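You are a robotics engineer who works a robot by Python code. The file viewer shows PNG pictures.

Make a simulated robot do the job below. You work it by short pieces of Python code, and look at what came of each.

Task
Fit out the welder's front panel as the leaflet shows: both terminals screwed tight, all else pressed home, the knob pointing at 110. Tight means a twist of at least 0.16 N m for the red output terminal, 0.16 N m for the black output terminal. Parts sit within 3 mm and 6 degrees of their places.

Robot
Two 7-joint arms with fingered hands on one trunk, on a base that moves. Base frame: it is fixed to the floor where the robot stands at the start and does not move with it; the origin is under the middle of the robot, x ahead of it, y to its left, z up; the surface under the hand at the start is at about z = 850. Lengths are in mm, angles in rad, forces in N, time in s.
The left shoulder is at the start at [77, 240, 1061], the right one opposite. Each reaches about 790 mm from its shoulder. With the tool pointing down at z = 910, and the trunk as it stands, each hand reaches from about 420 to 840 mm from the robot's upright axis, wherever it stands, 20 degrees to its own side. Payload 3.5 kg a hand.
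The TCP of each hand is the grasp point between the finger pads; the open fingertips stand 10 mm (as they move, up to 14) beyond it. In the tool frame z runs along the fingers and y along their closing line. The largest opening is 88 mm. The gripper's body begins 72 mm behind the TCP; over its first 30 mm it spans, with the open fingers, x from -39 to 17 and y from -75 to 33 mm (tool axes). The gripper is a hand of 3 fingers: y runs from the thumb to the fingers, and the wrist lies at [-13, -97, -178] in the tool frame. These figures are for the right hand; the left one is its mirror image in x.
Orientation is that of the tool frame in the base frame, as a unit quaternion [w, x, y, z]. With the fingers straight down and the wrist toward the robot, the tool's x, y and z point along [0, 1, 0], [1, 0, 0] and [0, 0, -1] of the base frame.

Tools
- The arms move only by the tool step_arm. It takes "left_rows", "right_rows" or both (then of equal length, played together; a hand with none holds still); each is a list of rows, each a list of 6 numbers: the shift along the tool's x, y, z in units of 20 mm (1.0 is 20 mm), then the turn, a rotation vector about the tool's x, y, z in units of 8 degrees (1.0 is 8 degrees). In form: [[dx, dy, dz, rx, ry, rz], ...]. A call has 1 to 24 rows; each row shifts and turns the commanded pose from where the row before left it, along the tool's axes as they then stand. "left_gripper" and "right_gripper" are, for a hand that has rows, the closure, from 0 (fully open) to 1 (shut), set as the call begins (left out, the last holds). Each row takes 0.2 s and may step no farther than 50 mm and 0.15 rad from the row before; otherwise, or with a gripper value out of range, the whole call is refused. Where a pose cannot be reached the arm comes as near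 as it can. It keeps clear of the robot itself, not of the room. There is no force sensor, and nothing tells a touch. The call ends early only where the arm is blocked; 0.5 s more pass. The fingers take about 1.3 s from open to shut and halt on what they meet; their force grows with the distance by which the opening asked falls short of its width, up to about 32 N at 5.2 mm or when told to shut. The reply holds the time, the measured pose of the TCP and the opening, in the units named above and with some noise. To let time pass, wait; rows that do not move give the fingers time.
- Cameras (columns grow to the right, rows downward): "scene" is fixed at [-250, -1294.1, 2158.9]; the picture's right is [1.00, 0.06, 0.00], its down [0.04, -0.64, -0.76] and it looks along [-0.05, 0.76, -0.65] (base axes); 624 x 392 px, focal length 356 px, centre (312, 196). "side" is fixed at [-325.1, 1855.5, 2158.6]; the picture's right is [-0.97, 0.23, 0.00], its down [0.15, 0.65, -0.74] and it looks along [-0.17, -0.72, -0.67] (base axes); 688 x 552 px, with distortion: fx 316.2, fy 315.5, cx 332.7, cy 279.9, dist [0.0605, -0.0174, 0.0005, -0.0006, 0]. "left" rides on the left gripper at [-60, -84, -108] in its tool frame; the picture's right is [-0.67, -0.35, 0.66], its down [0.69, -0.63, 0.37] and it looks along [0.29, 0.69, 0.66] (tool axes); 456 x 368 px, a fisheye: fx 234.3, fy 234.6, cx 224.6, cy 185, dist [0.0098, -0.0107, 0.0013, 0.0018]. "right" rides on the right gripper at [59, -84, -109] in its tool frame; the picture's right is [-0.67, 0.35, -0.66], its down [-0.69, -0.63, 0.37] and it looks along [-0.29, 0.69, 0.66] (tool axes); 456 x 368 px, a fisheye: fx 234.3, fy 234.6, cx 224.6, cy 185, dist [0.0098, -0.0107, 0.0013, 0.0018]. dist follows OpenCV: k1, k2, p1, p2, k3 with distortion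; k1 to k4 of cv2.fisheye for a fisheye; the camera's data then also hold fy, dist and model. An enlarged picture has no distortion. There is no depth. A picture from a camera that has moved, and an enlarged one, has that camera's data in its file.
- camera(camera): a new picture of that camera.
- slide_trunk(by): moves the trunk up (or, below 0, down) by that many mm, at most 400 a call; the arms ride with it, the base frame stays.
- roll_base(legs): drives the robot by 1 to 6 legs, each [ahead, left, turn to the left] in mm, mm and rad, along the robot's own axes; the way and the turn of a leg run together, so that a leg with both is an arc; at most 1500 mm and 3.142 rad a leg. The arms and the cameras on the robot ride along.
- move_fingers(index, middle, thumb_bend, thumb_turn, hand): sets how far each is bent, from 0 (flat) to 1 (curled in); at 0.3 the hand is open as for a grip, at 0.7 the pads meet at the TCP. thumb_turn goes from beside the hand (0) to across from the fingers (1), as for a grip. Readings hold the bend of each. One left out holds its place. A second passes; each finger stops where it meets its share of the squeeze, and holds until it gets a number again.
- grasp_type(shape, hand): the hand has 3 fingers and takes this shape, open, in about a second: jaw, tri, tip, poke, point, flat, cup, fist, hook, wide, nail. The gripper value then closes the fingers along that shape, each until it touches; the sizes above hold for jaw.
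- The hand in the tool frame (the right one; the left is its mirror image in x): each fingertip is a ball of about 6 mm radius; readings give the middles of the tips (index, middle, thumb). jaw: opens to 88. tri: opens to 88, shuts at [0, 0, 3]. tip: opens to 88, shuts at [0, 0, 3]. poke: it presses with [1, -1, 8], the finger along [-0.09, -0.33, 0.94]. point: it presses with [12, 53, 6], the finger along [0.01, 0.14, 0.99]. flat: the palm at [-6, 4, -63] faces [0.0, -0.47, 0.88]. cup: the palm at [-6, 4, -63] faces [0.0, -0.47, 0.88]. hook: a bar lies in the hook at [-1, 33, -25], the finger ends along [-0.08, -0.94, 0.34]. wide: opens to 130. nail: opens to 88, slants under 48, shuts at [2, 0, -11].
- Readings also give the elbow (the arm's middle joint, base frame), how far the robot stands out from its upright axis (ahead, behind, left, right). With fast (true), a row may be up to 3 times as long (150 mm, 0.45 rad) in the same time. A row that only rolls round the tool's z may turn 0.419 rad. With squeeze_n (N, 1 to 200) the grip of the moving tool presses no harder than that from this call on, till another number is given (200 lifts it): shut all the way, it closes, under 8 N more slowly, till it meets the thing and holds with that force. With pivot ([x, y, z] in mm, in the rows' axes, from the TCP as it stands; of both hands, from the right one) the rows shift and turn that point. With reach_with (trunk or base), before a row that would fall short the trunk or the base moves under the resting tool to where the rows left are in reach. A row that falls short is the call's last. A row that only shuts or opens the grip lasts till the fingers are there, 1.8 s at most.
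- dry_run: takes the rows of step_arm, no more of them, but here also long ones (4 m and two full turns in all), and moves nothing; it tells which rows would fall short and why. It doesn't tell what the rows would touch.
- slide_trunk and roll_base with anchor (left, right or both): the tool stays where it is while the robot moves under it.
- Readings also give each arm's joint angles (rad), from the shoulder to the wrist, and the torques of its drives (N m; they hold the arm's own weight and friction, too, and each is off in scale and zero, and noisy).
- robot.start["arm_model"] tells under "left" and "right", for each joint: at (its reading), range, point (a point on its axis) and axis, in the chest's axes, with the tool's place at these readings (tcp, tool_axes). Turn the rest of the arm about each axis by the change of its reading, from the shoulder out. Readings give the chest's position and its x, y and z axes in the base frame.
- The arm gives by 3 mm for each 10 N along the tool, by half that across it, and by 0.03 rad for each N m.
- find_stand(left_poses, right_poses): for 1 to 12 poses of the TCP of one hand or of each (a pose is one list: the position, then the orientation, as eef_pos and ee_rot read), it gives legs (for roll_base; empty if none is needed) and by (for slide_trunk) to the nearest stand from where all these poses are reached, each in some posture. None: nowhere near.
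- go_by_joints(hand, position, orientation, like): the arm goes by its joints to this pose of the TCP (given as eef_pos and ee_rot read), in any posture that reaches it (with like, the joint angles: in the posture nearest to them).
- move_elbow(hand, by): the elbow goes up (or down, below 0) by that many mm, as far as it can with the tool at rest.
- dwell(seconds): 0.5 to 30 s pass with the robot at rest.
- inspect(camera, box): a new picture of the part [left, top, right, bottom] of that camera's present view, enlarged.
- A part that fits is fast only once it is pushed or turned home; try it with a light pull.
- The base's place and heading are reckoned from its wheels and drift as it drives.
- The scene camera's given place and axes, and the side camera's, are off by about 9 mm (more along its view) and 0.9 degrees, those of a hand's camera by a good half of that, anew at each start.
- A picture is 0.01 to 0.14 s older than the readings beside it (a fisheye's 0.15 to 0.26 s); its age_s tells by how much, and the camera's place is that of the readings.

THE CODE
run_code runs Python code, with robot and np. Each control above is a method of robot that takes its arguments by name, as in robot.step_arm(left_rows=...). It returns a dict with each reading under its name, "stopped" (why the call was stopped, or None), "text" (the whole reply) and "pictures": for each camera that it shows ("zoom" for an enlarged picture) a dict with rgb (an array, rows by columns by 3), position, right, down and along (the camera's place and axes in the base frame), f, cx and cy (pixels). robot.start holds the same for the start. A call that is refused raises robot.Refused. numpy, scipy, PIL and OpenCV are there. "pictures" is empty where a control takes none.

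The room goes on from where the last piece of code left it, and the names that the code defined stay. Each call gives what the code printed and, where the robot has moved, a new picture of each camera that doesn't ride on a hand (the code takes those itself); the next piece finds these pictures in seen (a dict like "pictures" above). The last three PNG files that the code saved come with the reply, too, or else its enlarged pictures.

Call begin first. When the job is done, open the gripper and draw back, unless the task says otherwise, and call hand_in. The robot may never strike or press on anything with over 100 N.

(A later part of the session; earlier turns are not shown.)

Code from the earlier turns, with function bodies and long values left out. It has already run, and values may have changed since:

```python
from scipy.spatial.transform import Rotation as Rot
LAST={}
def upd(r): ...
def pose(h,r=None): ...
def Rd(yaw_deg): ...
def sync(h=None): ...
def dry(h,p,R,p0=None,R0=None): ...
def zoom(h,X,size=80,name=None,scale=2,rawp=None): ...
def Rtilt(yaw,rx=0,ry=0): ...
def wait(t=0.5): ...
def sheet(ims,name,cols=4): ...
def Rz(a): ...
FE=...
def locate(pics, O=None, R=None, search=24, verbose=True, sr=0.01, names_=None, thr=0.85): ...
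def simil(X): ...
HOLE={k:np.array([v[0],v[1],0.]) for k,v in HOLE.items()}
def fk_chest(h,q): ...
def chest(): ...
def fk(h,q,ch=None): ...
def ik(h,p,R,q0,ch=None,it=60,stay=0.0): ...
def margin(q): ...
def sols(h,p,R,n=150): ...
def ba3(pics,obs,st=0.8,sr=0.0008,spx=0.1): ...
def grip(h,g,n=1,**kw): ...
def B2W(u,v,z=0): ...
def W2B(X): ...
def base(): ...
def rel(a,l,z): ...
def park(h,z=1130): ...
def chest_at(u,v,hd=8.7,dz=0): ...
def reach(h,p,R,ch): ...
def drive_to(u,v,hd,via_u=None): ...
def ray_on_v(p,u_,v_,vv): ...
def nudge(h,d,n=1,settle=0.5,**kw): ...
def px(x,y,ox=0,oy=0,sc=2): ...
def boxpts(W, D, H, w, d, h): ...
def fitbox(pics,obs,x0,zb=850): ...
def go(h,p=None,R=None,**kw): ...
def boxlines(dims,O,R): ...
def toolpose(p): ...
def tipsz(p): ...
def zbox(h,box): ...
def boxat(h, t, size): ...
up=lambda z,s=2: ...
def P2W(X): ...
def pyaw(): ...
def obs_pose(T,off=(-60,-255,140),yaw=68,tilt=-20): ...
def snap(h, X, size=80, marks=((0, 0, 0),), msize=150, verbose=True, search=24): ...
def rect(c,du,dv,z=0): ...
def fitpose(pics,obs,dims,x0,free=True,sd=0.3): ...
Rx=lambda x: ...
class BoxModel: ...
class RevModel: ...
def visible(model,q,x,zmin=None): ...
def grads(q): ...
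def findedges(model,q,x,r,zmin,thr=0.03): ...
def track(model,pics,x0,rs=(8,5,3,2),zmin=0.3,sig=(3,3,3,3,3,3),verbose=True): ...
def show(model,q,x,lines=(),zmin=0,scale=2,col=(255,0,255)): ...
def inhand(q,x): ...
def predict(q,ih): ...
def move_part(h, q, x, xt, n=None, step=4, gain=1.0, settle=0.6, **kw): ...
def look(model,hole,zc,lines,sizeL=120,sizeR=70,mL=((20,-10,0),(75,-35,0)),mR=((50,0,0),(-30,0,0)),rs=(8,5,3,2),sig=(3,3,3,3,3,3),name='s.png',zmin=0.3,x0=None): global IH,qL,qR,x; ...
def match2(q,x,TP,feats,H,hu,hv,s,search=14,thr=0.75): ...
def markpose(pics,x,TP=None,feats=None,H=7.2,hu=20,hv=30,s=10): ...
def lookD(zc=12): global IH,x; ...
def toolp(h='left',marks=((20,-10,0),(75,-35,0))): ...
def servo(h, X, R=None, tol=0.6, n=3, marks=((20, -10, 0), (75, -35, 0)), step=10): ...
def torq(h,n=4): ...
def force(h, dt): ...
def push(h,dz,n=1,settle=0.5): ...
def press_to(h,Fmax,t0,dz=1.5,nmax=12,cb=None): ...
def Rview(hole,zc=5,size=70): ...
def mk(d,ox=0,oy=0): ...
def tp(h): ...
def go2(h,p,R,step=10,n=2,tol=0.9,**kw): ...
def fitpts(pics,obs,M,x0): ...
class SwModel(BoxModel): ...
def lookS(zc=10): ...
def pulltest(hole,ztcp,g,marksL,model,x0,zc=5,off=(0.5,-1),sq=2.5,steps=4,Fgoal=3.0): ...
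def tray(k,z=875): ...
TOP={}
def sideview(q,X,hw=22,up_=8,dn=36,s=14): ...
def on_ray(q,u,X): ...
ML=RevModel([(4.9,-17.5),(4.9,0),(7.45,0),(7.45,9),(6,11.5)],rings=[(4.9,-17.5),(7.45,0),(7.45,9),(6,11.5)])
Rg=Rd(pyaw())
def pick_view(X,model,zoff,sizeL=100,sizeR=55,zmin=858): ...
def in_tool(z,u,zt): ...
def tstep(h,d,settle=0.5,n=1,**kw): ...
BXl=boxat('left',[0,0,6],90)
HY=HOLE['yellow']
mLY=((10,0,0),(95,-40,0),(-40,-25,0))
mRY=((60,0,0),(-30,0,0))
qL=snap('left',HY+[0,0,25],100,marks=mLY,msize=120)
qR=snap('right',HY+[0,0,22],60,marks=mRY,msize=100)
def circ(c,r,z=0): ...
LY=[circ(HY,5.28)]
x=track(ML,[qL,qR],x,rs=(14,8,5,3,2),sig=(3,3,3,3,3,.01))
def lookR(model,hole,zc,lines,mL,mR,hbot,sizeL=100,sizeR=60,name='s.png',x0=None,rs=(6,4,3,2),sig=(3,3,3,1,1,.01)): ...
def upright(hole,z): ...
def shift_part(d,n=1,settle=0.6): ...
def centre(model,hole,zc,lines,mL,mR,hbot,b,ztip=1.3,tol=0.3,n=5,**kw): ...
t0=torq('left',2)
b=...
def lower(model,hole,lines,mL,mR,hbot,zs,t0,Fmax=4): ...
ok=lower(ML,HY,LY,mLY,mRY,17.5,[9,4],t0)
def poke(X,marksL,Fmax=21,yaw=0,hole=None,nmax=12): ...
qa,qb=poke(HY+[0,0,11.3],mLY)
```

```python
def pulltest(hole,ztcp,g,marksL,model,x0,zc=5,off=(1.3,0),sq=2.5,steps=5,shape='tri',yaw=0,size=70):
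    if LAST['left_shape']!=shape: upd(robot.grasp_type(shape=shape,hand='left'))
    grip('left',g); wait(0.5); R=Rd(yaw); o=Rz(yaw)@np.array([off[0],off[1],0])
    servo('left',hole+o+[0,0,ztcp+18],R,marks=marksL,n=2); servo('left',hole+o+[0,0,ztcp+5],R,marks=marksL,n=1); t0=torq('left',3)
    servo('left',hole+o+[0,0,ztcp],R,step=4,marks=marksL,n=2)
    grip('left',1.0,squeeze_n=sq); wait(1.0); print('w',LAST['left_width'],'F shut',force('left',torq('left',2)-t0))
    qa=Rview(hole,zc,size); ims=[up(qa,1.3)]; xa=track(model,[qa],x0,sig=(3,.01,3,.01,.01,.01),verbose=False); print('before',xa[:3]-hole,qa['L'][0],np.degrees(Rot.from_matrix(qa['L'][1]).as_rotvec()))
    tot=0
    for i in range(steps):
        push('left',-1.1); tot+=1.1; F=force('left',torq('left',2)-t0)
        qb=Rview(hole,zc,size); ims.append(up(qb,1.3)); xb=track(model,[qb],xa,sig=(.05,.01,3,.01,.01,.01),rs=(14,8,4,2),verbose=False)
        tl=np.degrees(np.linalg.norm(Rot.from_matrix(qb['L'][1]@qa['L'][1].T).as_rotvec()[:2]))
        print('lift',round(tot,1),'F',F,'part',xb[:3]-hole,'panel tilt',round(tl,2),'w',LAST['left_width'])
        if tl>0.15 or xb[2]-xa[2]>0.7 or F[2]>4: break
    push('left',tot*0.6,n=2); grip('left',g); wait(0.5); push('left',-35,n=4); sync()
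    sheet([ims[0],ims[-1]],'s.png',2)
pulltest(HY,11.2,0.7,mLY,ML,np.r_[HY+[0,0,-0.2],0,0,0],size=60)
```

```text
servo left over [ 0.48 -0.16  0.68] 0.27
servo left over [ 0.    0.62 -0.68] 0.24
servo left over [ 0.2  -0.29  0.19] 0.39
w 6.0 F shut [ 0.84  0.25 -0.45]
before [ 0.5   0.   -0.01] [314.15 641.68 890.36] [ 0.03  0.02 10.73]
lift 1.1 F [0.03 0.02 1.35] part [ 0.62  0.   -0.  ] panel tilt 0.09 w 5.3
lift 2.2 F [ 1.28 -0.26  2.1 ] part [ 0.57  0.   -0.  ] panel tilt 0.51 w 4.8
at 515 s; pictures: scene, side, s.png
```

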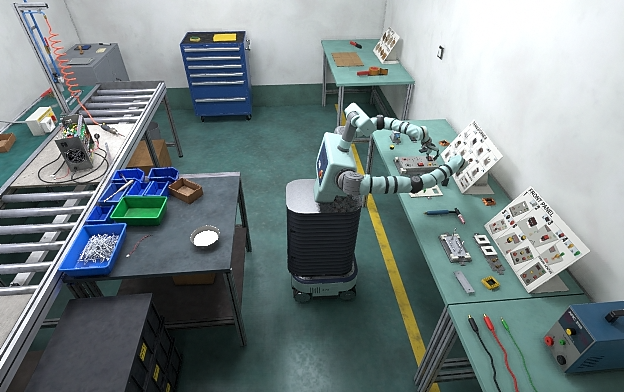

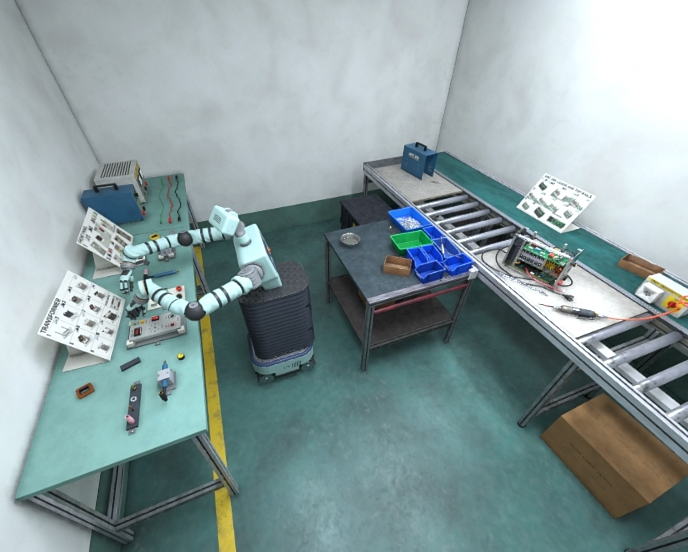

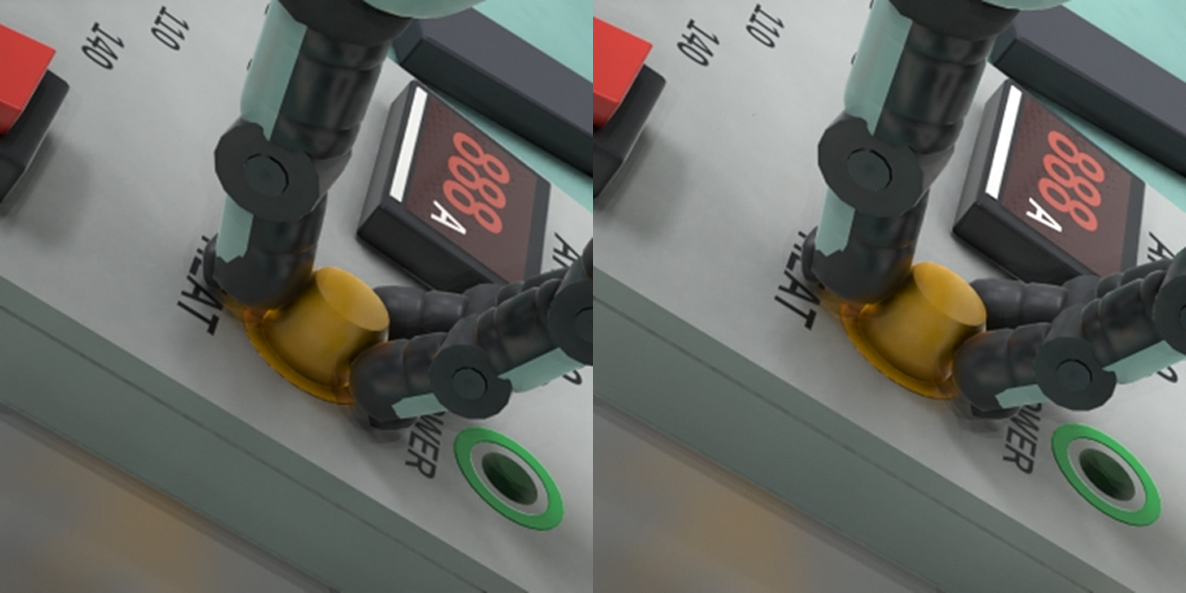

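```python
def to_tray_view(k):
    p,R=obs_pose(TOP[k],off=(-70,-290,115),yaw=70,tilt=-25)
    go('right',pose('right')[0]*[1,1,0]+[0,0,1020],quiet=True); sync(); d=dry('right',p*[1,1,0]+[0,0,1020],R)['text']; print(d[:100])
    go('right',p*[1,1,0]+[0,0,1020],R,step=30,quiet=True); go('right',p,R); print(W2B(LAST['right_elbow']))
go('left',pose('left')[0]+[0,0,30],Rg)
to_tray_view('green')
grip('left',0.62)
G=TOP['green']+[0,0,-3.7]-Rg@np.array([0.3,-1.2,0])
sync(); print(dry('left',G+[0,0,90],Rg)['text'][:200])
go('left',G+[0,0,90],Rg,step=30); go2('left',G+[0,0,22],Rg,n=1); go2('left',G,Rg,step=6)
zl,zr=pick_view(TOP['green'],ML,11.5)
```

```text
left at [378.6 613.5 967.1] err [0.1 0.8 0.1] [-0.23 -0.1   0.12] w 26.6
every row is in reach
right fingertips at the last pose, as now bent (base frame): [[378.0, 203.0, 1
right at [382.  187.2 936.7] err [ 2.24 -1.78  0.5 ] [ 0.14 -0.12  0.18] w 17.1
[  84.15 -100.59 1010.9 ]
every row is in reach
left fingertips at the last pose, as now bent (base frame): [[342.0, 370.0, 961.0], [340.0, 384.0, 962.0], [297.0, 369.0, 962.0]]
left at [319.6 372.9 965.9] err [-0.17  0.11  0.52] [-0.07 -0.09 -0.04] w 31.6
left off by [-0.06 -2.24 -1.29]
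left off by [ 1.29  1.26 -0.24]
at 530 s; pictures: scene, side, s.png
```

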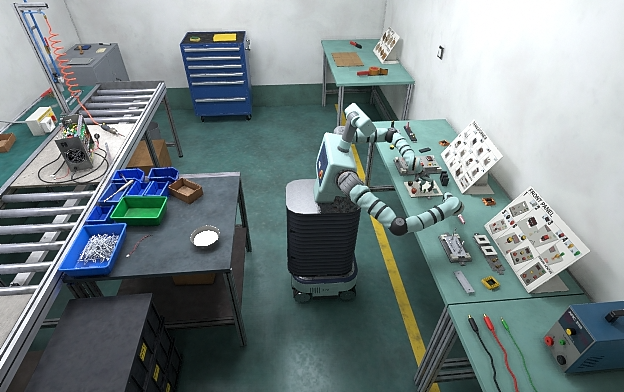

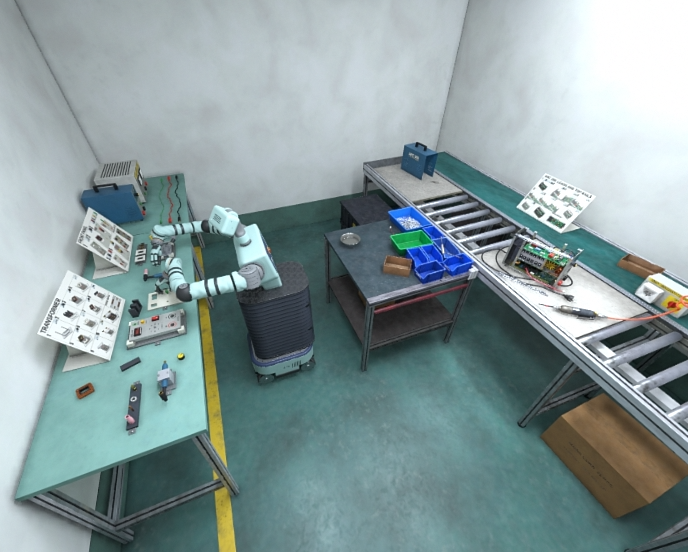

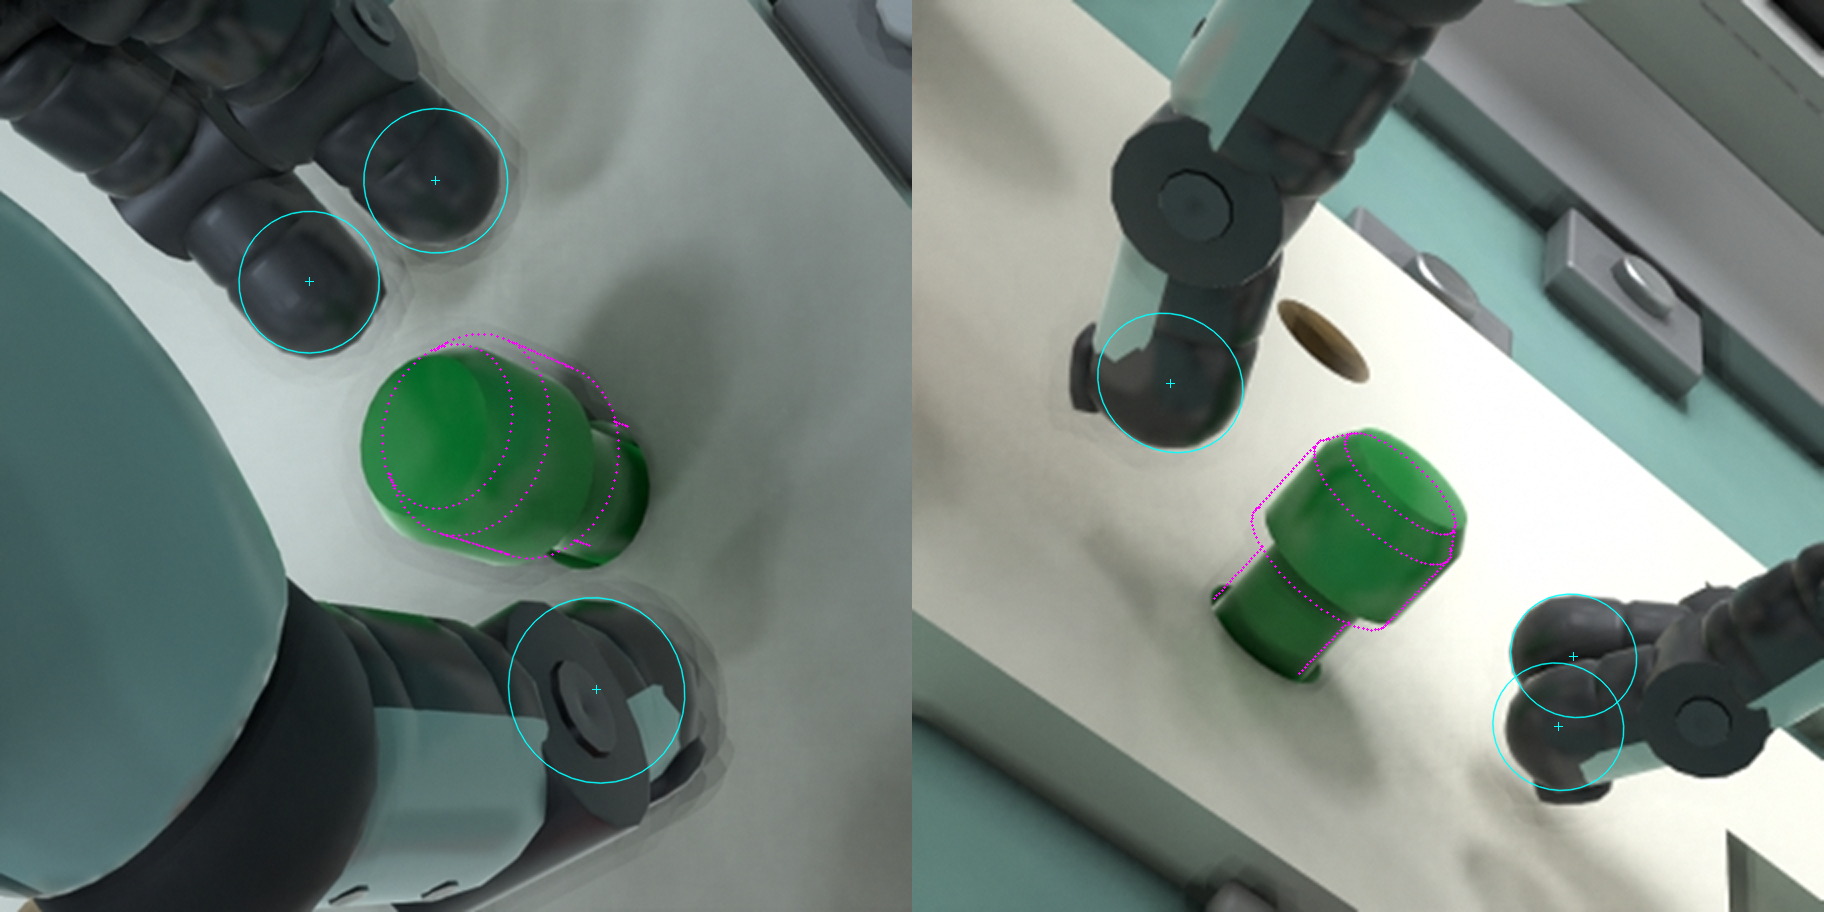

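```python
c=in_tool(zl,px(424,430),-4.5); print(c)
tstep('left',[c[0]-0.3,c[1]+1.2,-0.6])
z0=zbox('left',BXl); r0=zoom('right',TOP['green'],55)
grip('left',1.0,squeeze_n=6); wait(1.0); print(LAST['left_width'],LAST['left_fingertips'])
za=zbox('left',BXl); ra=zoom('right',TOP['green'],55)
tstep('left',[0,0,-4],n=2)
zb=zbox('left',BXl); rb=zoom('right',TOP['green'],55); print(LAST['left_width'],LAST['left_fingertips'])
sheet([up(z0,1.4),up(za,1.4),up(zb,1.4),up(r0,1.4),up(ra,1.4),up(rb,1.4)],'s.png',3)
```

```text
[-0.3  -2.62 -4.5 ]
6.7 [[-6.6, 6.8, 2.6], [6.8, 9.6, 2.2], [0.1, -12.0, 3.1]]
6.7 [[-8.2, 7.2, 4.4], [6.8, 9.6, 2.2], [-0.3, -11.8, 2.6]]
at 535 s; pictures: scene, side, s.png
```

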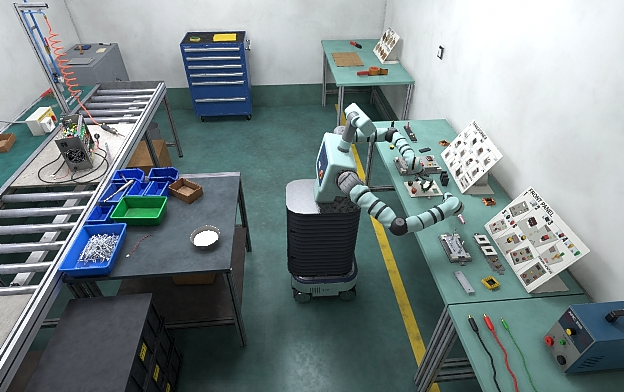

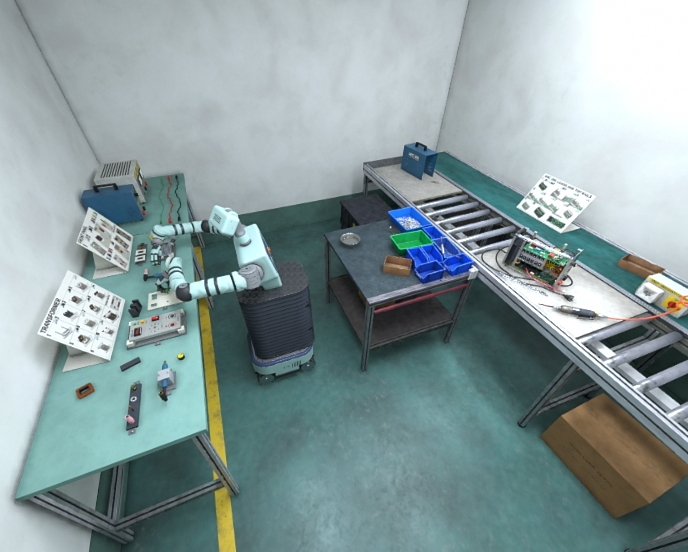

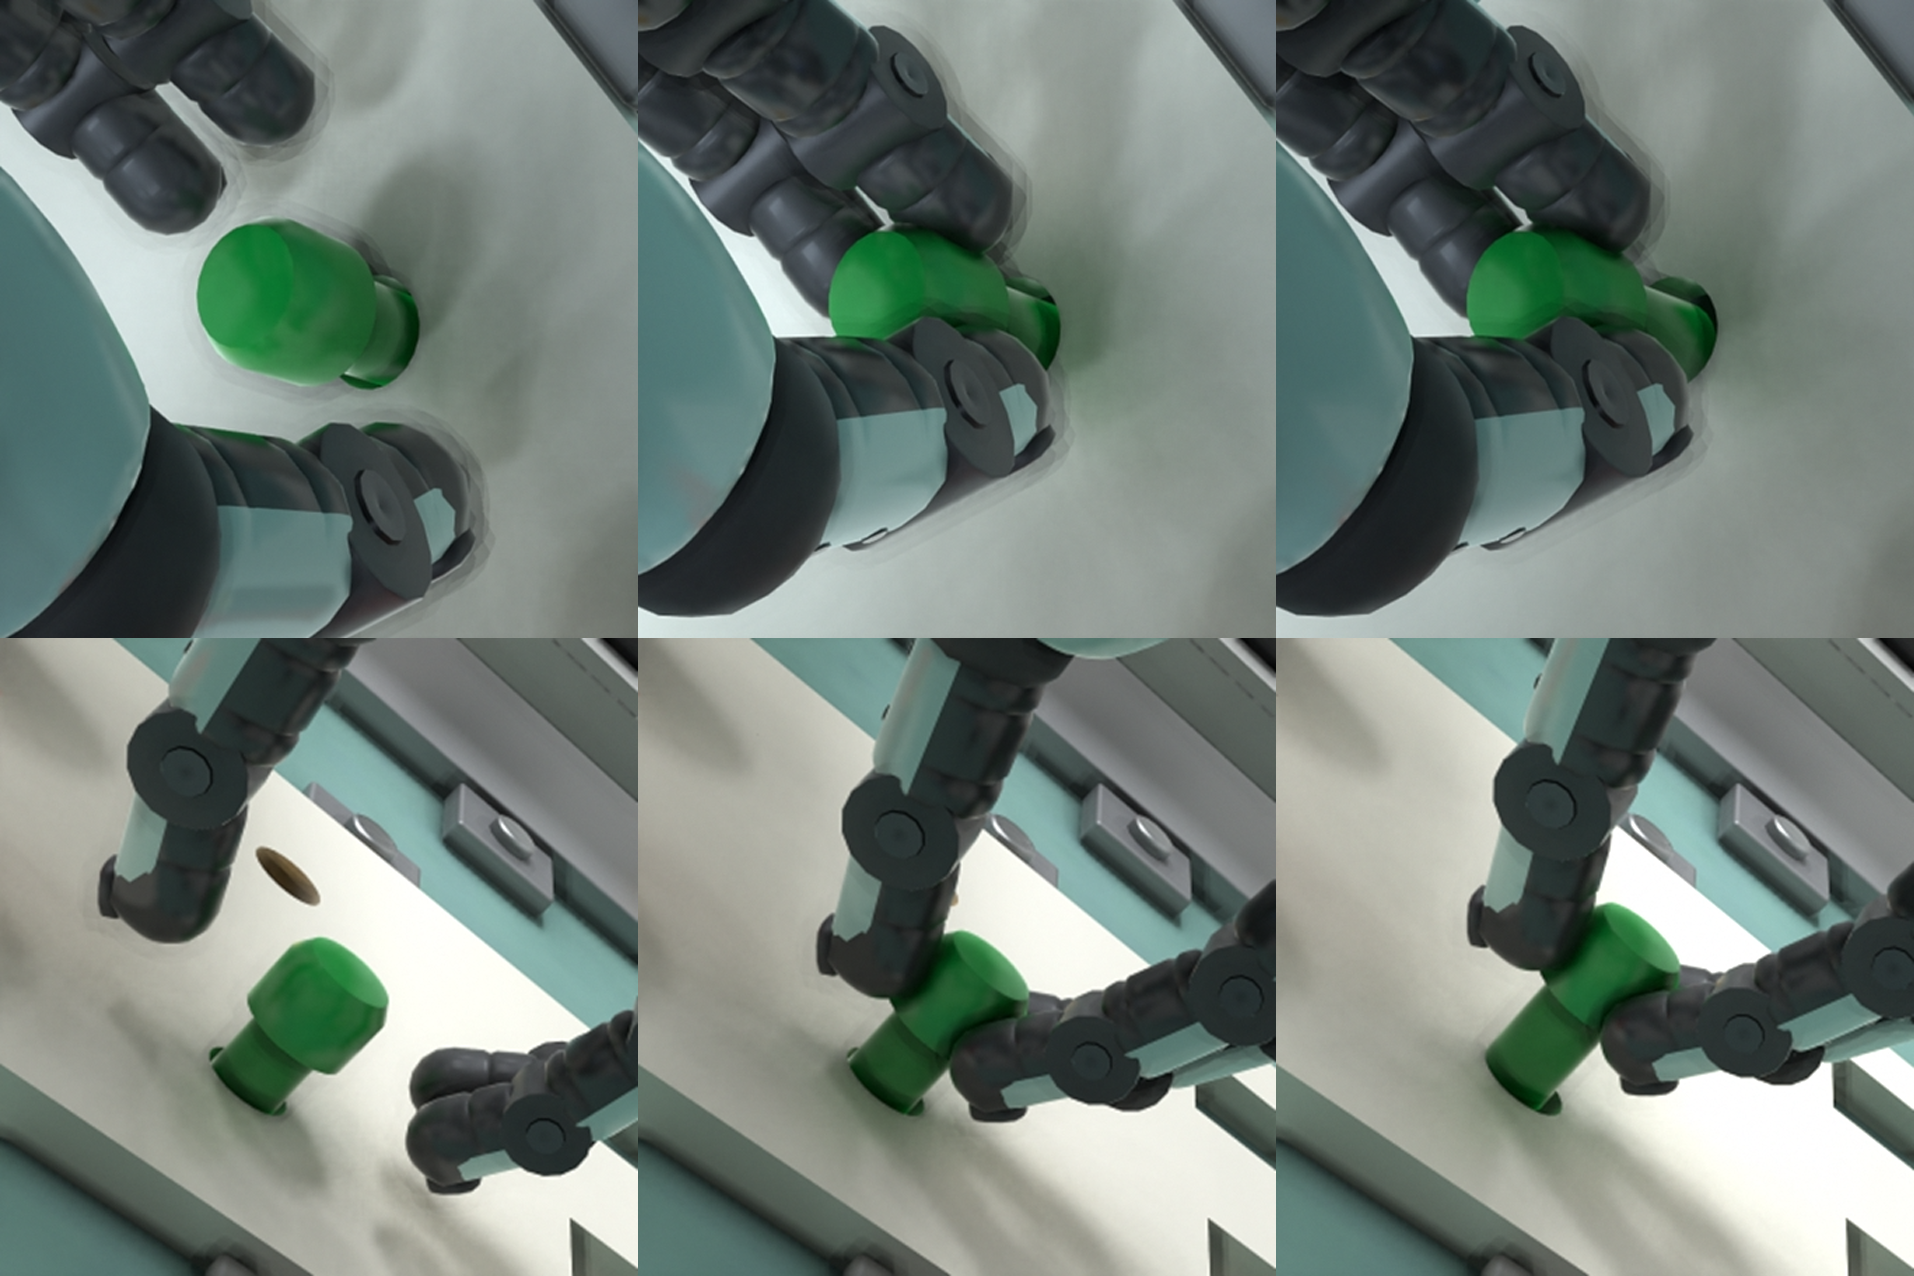

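```python
tstep('left',[0,0,-12],n=4); tstep('left',[0,0,-75],n=5)
HG=HOLE['green']; Rg2=Rd(pyaw()-35)
print(dry('left',P2W(HG+[0,0,80]),Rg2)['text'][:200])
go('left',P2W(HG+[0,0,80]),Rg2,step=25); print(LAST['left_joint angles'])
p,R=obs_pose(P2W(HY+[0,-15,15])); go('right',pose('right')[0]+[0,0,70],quiet=True); go('right',p+[0,0,20],R,step=25,quiet=True); go('right',p,R)
go('left',P2W(HG+[1,0,42]),Rg2,step=12); wait(0.6); print(LAST['left_joint angles'])
mLG=((20,-10,0),(-40,-25,0),(80,20,0)); mRG=((60,0,0),(-30,0,0))
qL=snap('left',HG+[0,0,25],100,marks=mLG,msize=120); qR=snap('right',HG+[0,0,22],60,marks=mRG,msize=100)
LG=[circ(HG,5.28)]
t,Rt=qL['tool']; x=np.r_[t+Rt@[0.8,-1.2,8],0,0,0]; print(t-HG)
x=track(ML,[qL,qR],x,rs=(14,8,5,3,2),sig=(3,3,3,3,3,.01)); print(x[:3]-HG,x[3:])
sheet([show(ML,q,x,LG) for q in (qL,qR)],'s.png',2); sheet([w['rgb'] for w in qL['ws']],'w.png',3)
```

```text
every row is in reach
left fingertips at the last pose, as now bent (base frame): [[417.0, 612.0, 967.0], [426.0, 624.0, 968.0], [404.0, 626.0, 969.0]]
left at [413.7 621.5 969.3] err [-1.16  0.49 -1.52] [-0.07 -0.32  0.01] w 6.7
[1.592, 0.86, -0.866, 1.115, 1.815, -1.424, 0.374]
right at [451.6 441.5 980.6] err [ 1.93 -2.29  3.31] [ 0.14  0.02 -0.16] w 17.1
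left at [416.7 621.6 933.4] err [0.86 0.41 0.58] [-0.19  0.29  0.17] w 7.0
[1.531, 0.834, -0.873, 1.11, 1.763, -1.36, 0.346]
marks 23 rms 1.4 O [312.75 642.56 889.5 ] rot [ 0.15  0.   10.73]
marks 27 rms 1.9 O [314.42 641.91 890.55] rot [ 0.14 -0.05 10.67]
[ 1.7   1.33 43.88]
pts [142, 139] med px 0.49
[ 2.59  3.6  35.6 ] [3.65 1.52 0.  ]
at 549 s; pictures: scene, side, s.png, w.png
```

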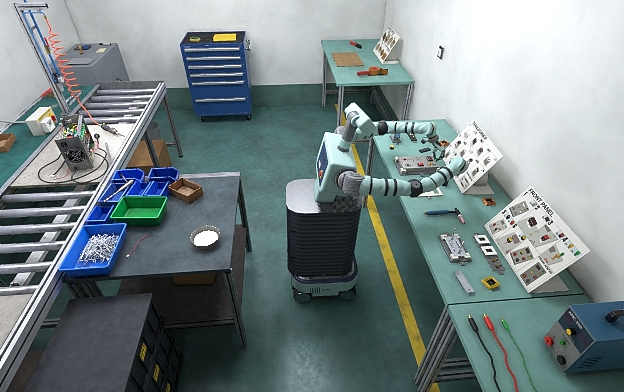

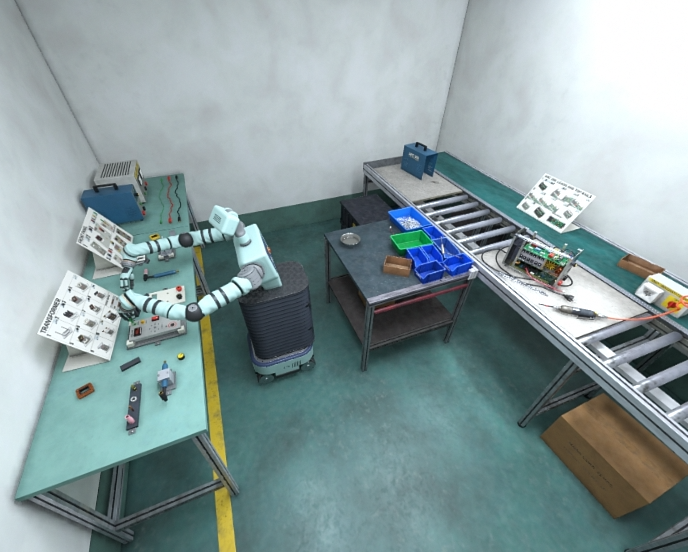

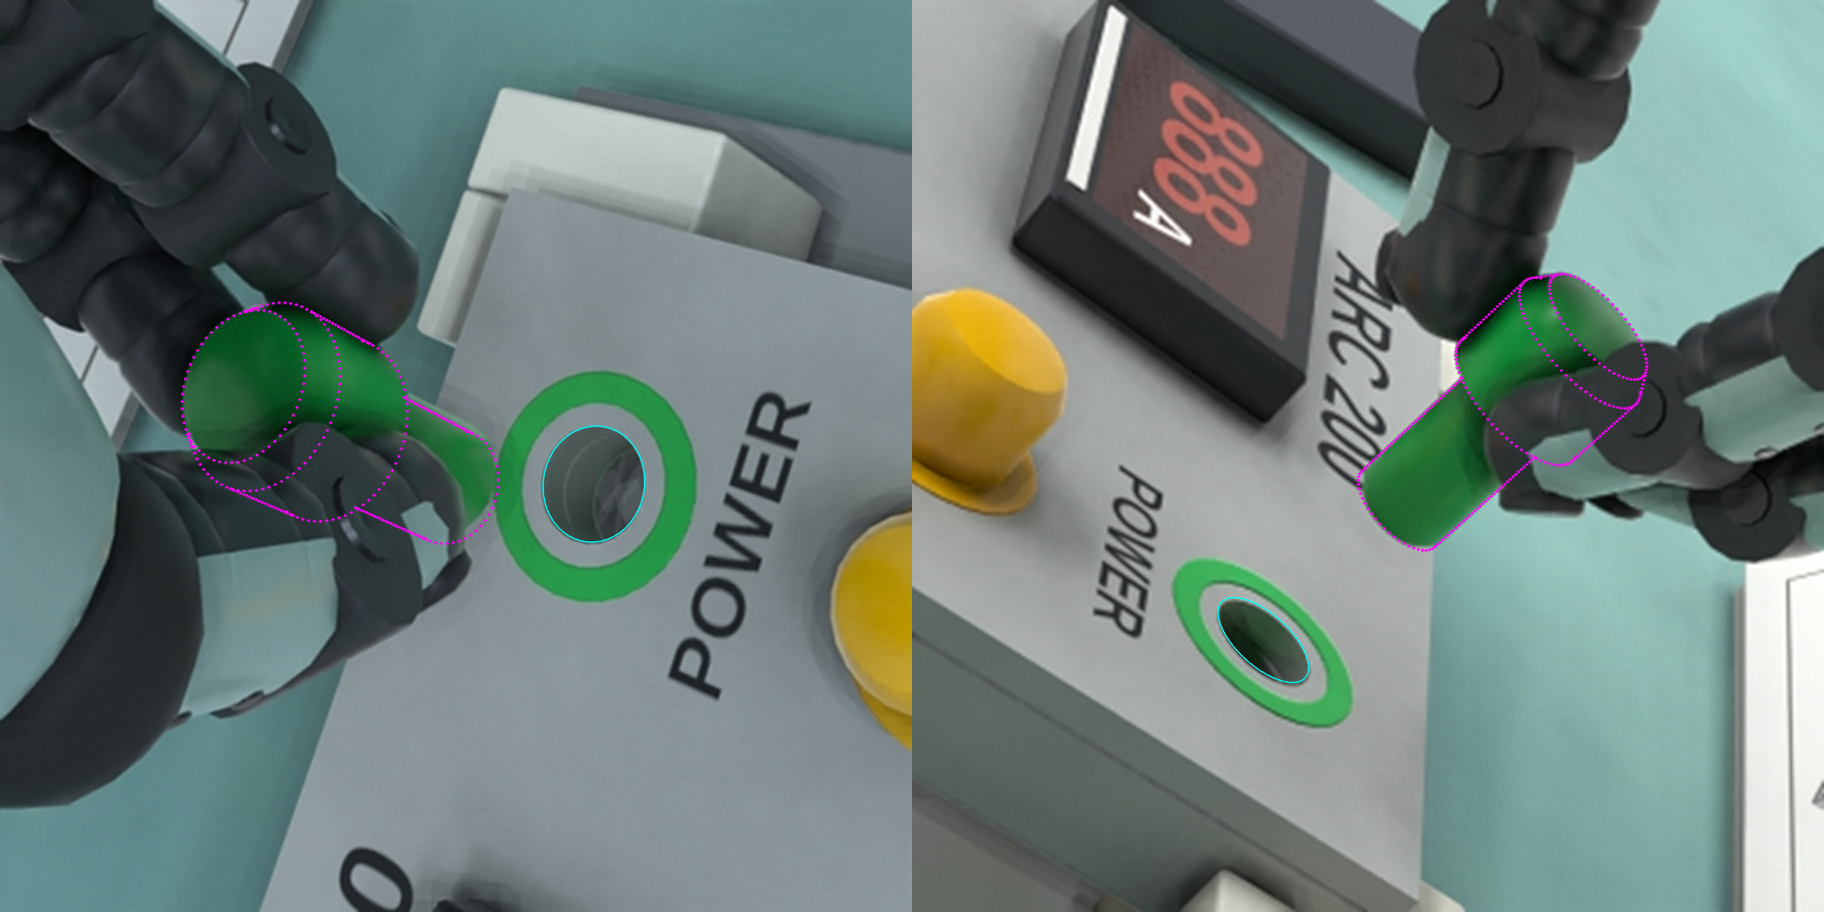

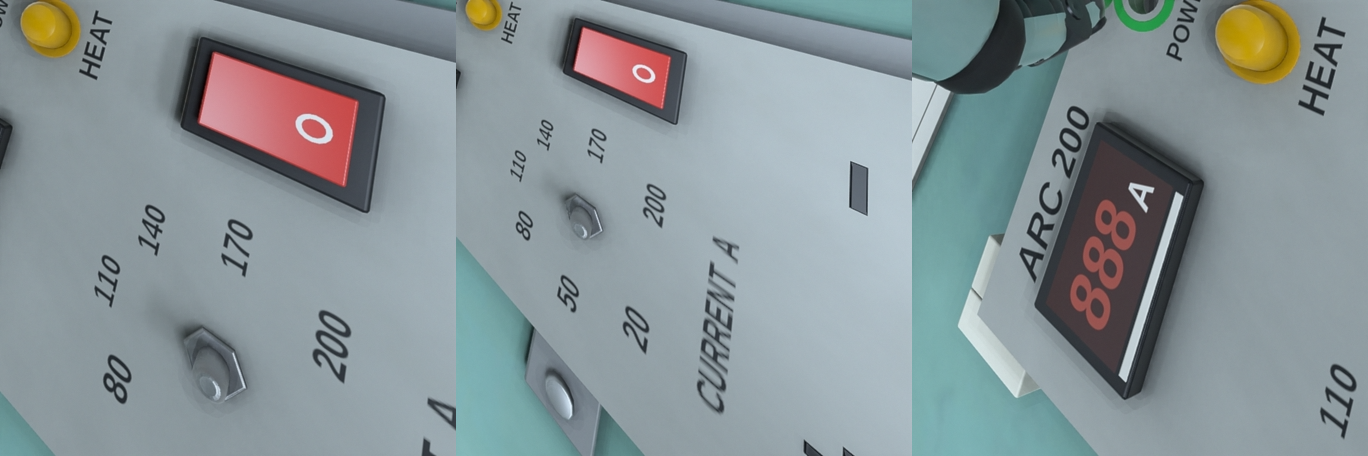

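```python
FE_all=dict(FE); FE.pop('yellow')
IH=inhand(qL,x); print(IH[0])
move_part('left',qL,x,upright(HG,17.5+6)); FE.pop('green'); b=lookR(ML,HG,15,LG,mLG,mRG,17.5)
shift_part(np.array([0,0,2])-b,n=2); b=lookR(ML,HG,13,LG,mLG,mRG,17.5)
b=centre(ML,HG,13,LG,mLG,mRG,17.5,b,ztip=1.5,tol=0.38)
t0=torq('left',2)
b=lookR(ML,HG,13,LG,mLG,mRG,17.5)
if np.hypot(b[0],b[1])<0.5:
    shift_part([-b[0]*0.7,-b[1]*0.7,-b[2]-2.2],n=3); print('F',force('left',torq('left',1)-t0)); b=lookR(ML,HG,11,LG,mLG,mRG,17.5)
```

```text
[ 2.44 -0.57  8.26]
pts [137, 136] med px 0.49
rigid guess [ 0.48  0.03 24.76] [0.33 0.09 0.05] | fit [ 0.6  -0.18 24.68] [-2.02 -0.52  0.05] | tool [-0.62 -1.76 33.13] w 6.4
   tip [ 0.76 -0.8   7.19] in hand [ 2.34 -0.34  8.35]
pts [132, 137] med px 0.46
rigid guess [-0.22  1.15 19.28] [-2.01 -0.56  0.03] | fit [-0.12  1.14 19.25] [-1.9  -0.72  0.03] | tool [-1.44 -0.42 27.72] w 6.4
   tip [0.1  0.56 1.76] in hand [ 2.38 -0.26  8.39]
pts [134, 142] med px 0.48
rigid guess [-0.61  0.78 19.33] [-1.9  -0.7   0.03] | fit [-0.64  0.77 19.36] [-1.97 -0.73  0.03] | tool [-1.93 -0.78 27.8 ] w 6.4
   tip [-0.41  0.17  1.87] in hand [ 2.36 -0.27  8.35]
pts [134, 133] med px 0.47
rigid guess [-0.14  0.33 18.42] [-1.93 -0.75  0.03] | fit [-0.15  0.36 18.49] [-1.83 -0.83  0.03] | tool [-1.44 -1.23 26.87] w 6.4
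   tip [ 0.1 -0.2  1. ] in hand [ 2.38 -0.29  8.28]
pts [134, 139] med px 0.47
rigid guess [-0.16  0.35 18.51] [-1.84 -0.83  0.03] | fit [-0.15  0.35 18.48] [-1.89 -0.77  0.03] | tool [-1.45 -1.23 26.88] w 6.4
   tip [ 0.09 -0.22  1.  ] in hand [ 2.38 -0.28  8.31]
F [-0.08 -0.11  0.14]
pts [117, 122] med px 0.46
rigid guess [ 0.97  0.68 15.95] [-1.84 -0.8   0.04] | fit [ 0.97  0.67 15.86] [-2.05 -0.46  0.04] | tool [-0.34 -0.91 24.35] w 6.4
   tip [ 1.11  0.04 -1.62] in hand [ 2.38 -0.28  8.39]
at 557 s; pictures: scene, side, s.png
```

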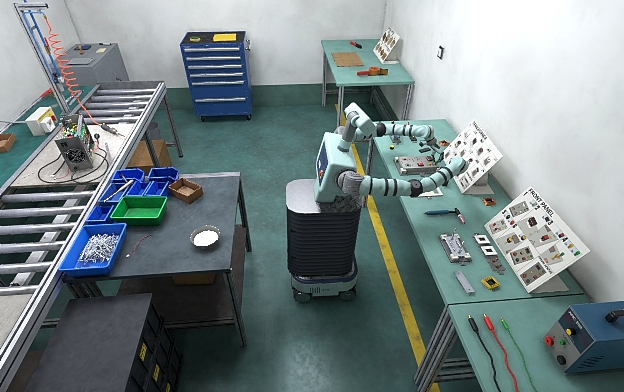

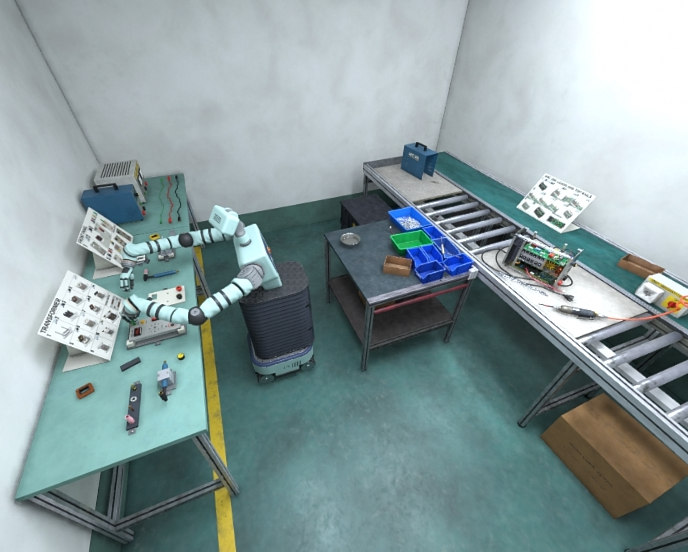

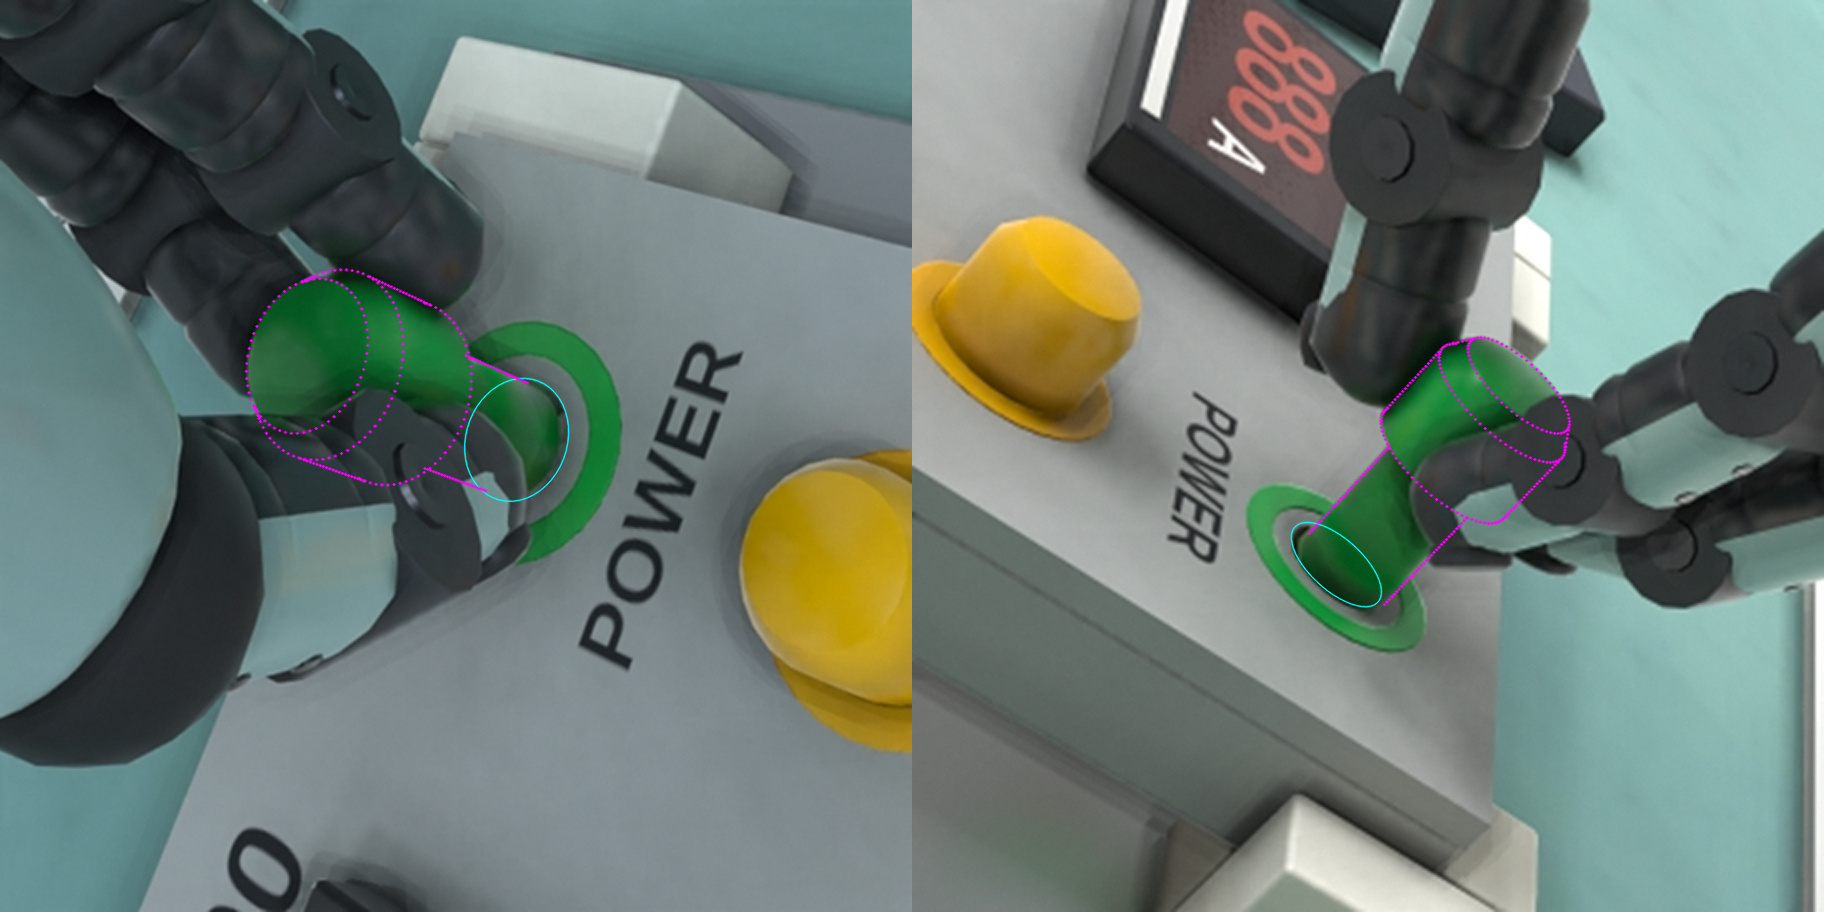

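```python
ok=lower(ML,HG,LG,mLG,mRG,17.5,[13.5,9,4],t0)
if ok:
    grip('left',0.72); wait(0.6); push('left',-30,n=4); sync()
    lookR(ML,HG,6,LG,mLG,mRG,17.5,x0=np.r_[HG+[0,0,0],0,0,0],rs=(12,6,4,2))
```

```text
F [-0.16 -0.16  0.17]
pts [104, 103] med px 0.46
rigid guess [-0.45 -0.03 13.69] [-2.03 -0.52  0.03] | fit [-0.3  -0.03 13.35] [-1.75 -1.91  0.03] | tool [-1.77 -1.61 22.18] w 5.1
   tip [ 0.29 -0.56 -4.13] in hand [ 2.49 -0.17  8.74]
F [-0.49 -0.65  0.05]
pts [102, 78] med px 0.59
rigid guess [-0.58 -0.71  8.34] [-1.75 -1.89  0.02] | fit [-0.32 -0.34  8.31] [ 1.11 -3.58  0.02] | tool [-2.05 -2.3  17.17] w 5.1
   tip [ 0.77  0.   -9.15] in hand [ 2.94 -0.18  8.75]
F [-1.09 -0.35  0.14]
pts [98, 73] med px 0.53
rigid guess [-0.09  0.19  4.36] [ 1.08 -3.48  0.07] | fit [-0.01  0.21  4.34] [ 0.99 -3.42  0.07] | tool [-1.8  -1.77 13.22] w 5.1
   tip [  1.03   0.52 -13.12] in hand [ 3.01 -0.13  8.77]
pts [97, 107] med px 0.47
rigid guess [0. 0. 0.] [0. 0. 0.] | fit [-0.38 -0.22 -0.61] [-1.29  1.87  0.  ] | tool [-2.73  0.61 42.51] w 21.7
   tip [ -0.96  -0.62 -18.1 ] in hand [ 2.45  0.1  43.13]
at 567 s; pictures: scene, side, s.png
```

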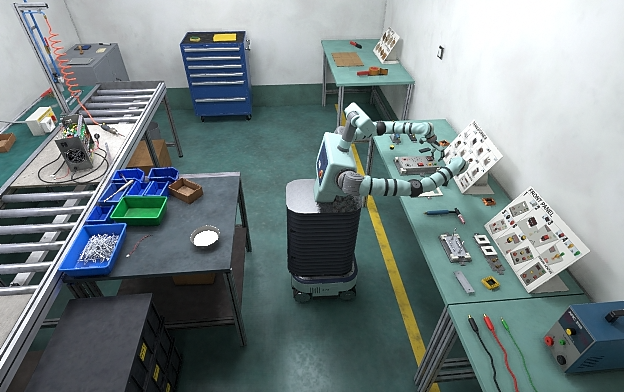

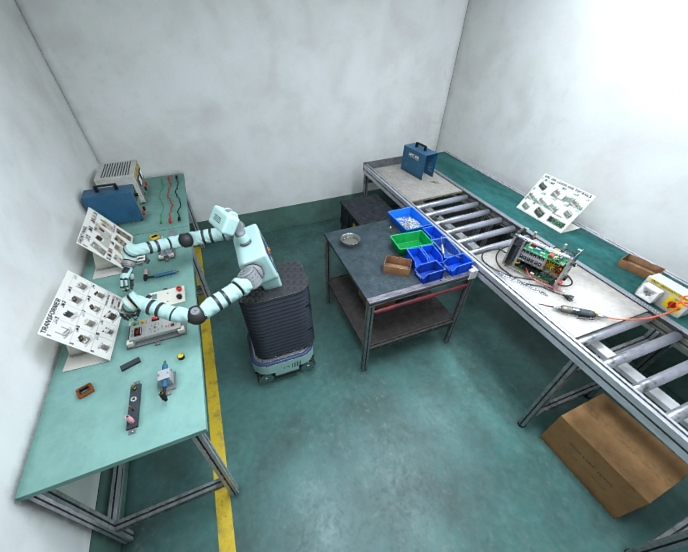

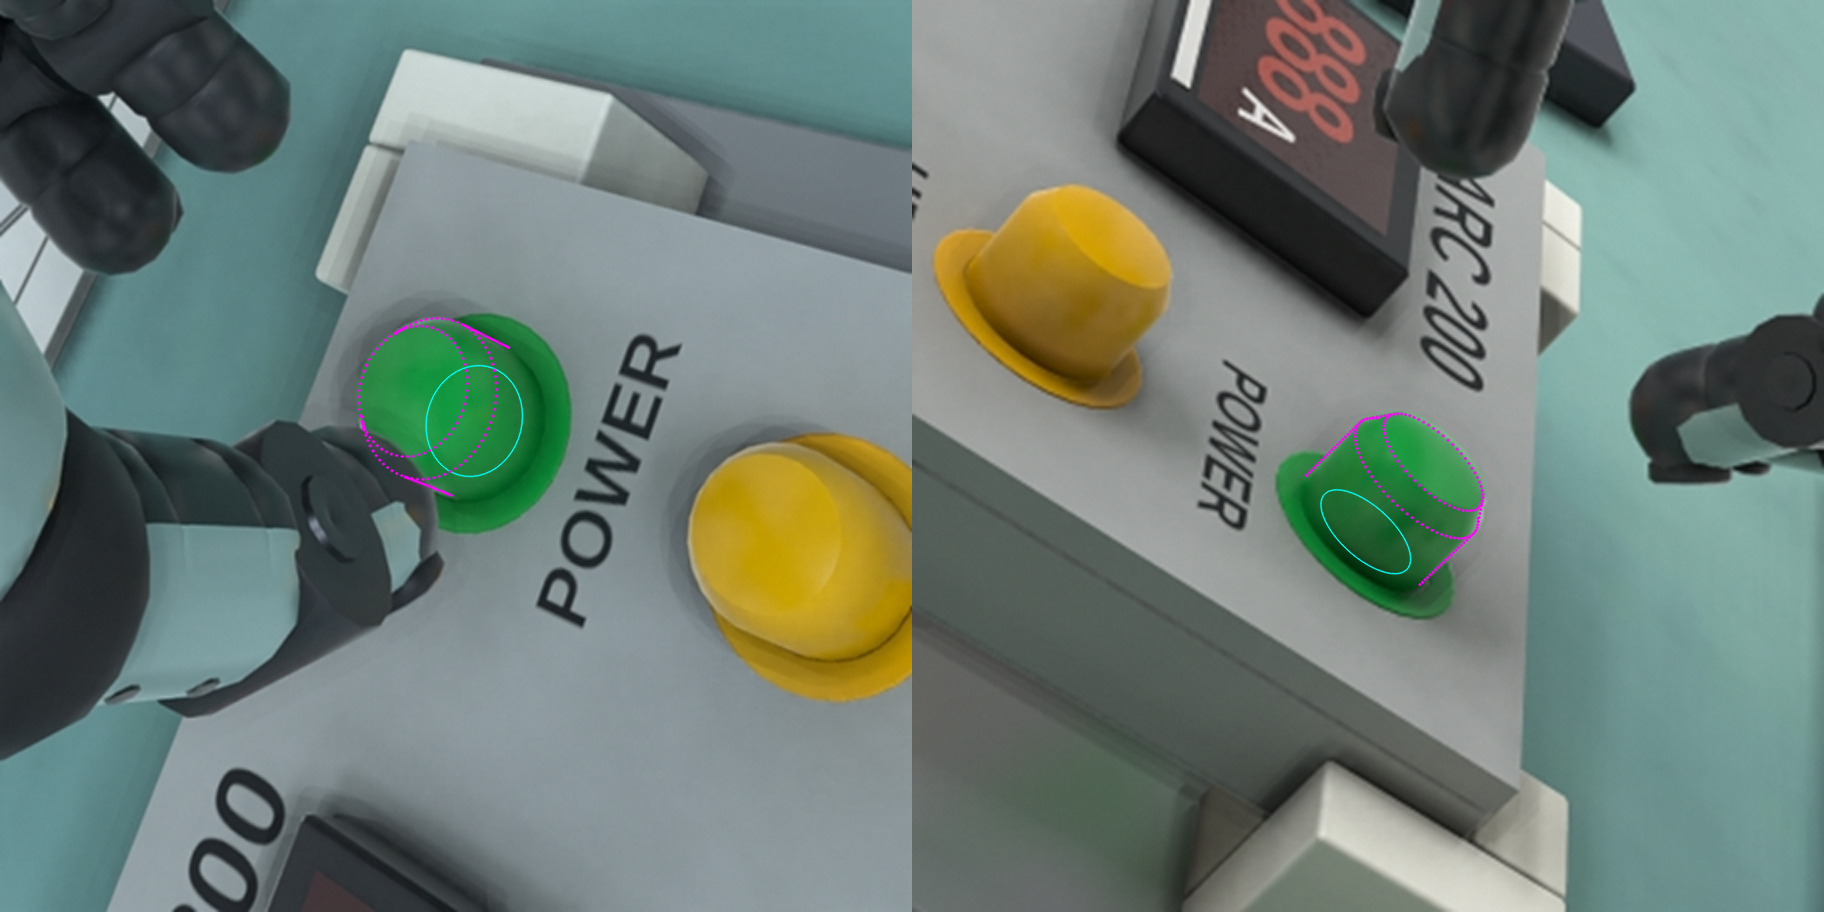

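```python
qa,qb=poke(HG+[-0.7,0,11.2],mLG,yaw=-25)
sheet([up(qa,1.4),up(qb,1.4)],'w.png',2)
pulltest(HG,11.2,0.72,mLG,ML,np.r_[HG+[0,0,-0.3],0,0,0],size=60,yaw=-35)
```

```text
servo left over [ 0.23  0.47 -1.56] 0.36
servo left over [0.28 0.41 0.93] 0.32
1.8 F [-0.17  0.09 -0.34] [-1.9  0.   3.2] [412.6 621.2 910.9]
3.6 F [ 1.29 -0.52 -3.89] [-1.5  0.8  3.4] [413.8 621.6 908.7]
5.4 F [-0.97 -1.24 -6.47] [-2.7  0.4  3.8] [412.  620.3 909.3]
7.2 F [ 1.9  -0.81 -7.95] [-0.7  1.9  2.3] [412.6 620.9 908.6]
9.0 F [ 2.35 -1.46 -9.72] [-1.2  3.4  2.7] [412.6 620.8 908.5]
10.8 F [  0.96  -0.37 -13.18] [-1.1  3.   3. ] [411.7 620.7 907.3]
12.6 F [ -0.    -0.5  -16.64] [-1.1  3.   3. ] [411.7 620.7 907.2]
14.4 F [ -1.06  -2.35 -20.27] [-1.1  3.   3. ] [411.7 620.6 907.1]
16.2 F [ -1.49  -2.92 -22.34] [-1.1  3.   3. ] [411.9 621.3 908.2]
servo left over [-0.06 -0.7   0.41] 0.27
servo left over [0.   0.27 0.44] 0.37
servo left over [-0.05 -0.   -0.01] 0.41
w 11.7 F shut [ 0.49 -0.21  0.47]
before [ 0.57  0.   -0.45] [313.05 643.98 892.  ] [ 0.13 -0.12 10.74]
lift 1.1 F [ 0.91 -0.05  1.57] part [ 0.4   0.   -0.44] panel tilt 0.02 w 11.6
lift 2.2 F [ 0.11 -0.21  1.36] part [ 0.38  0.   -0.43] panel tilt 0.17 w 11.6
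at 617 s; pictures: scene, side, w.png, s.png
```

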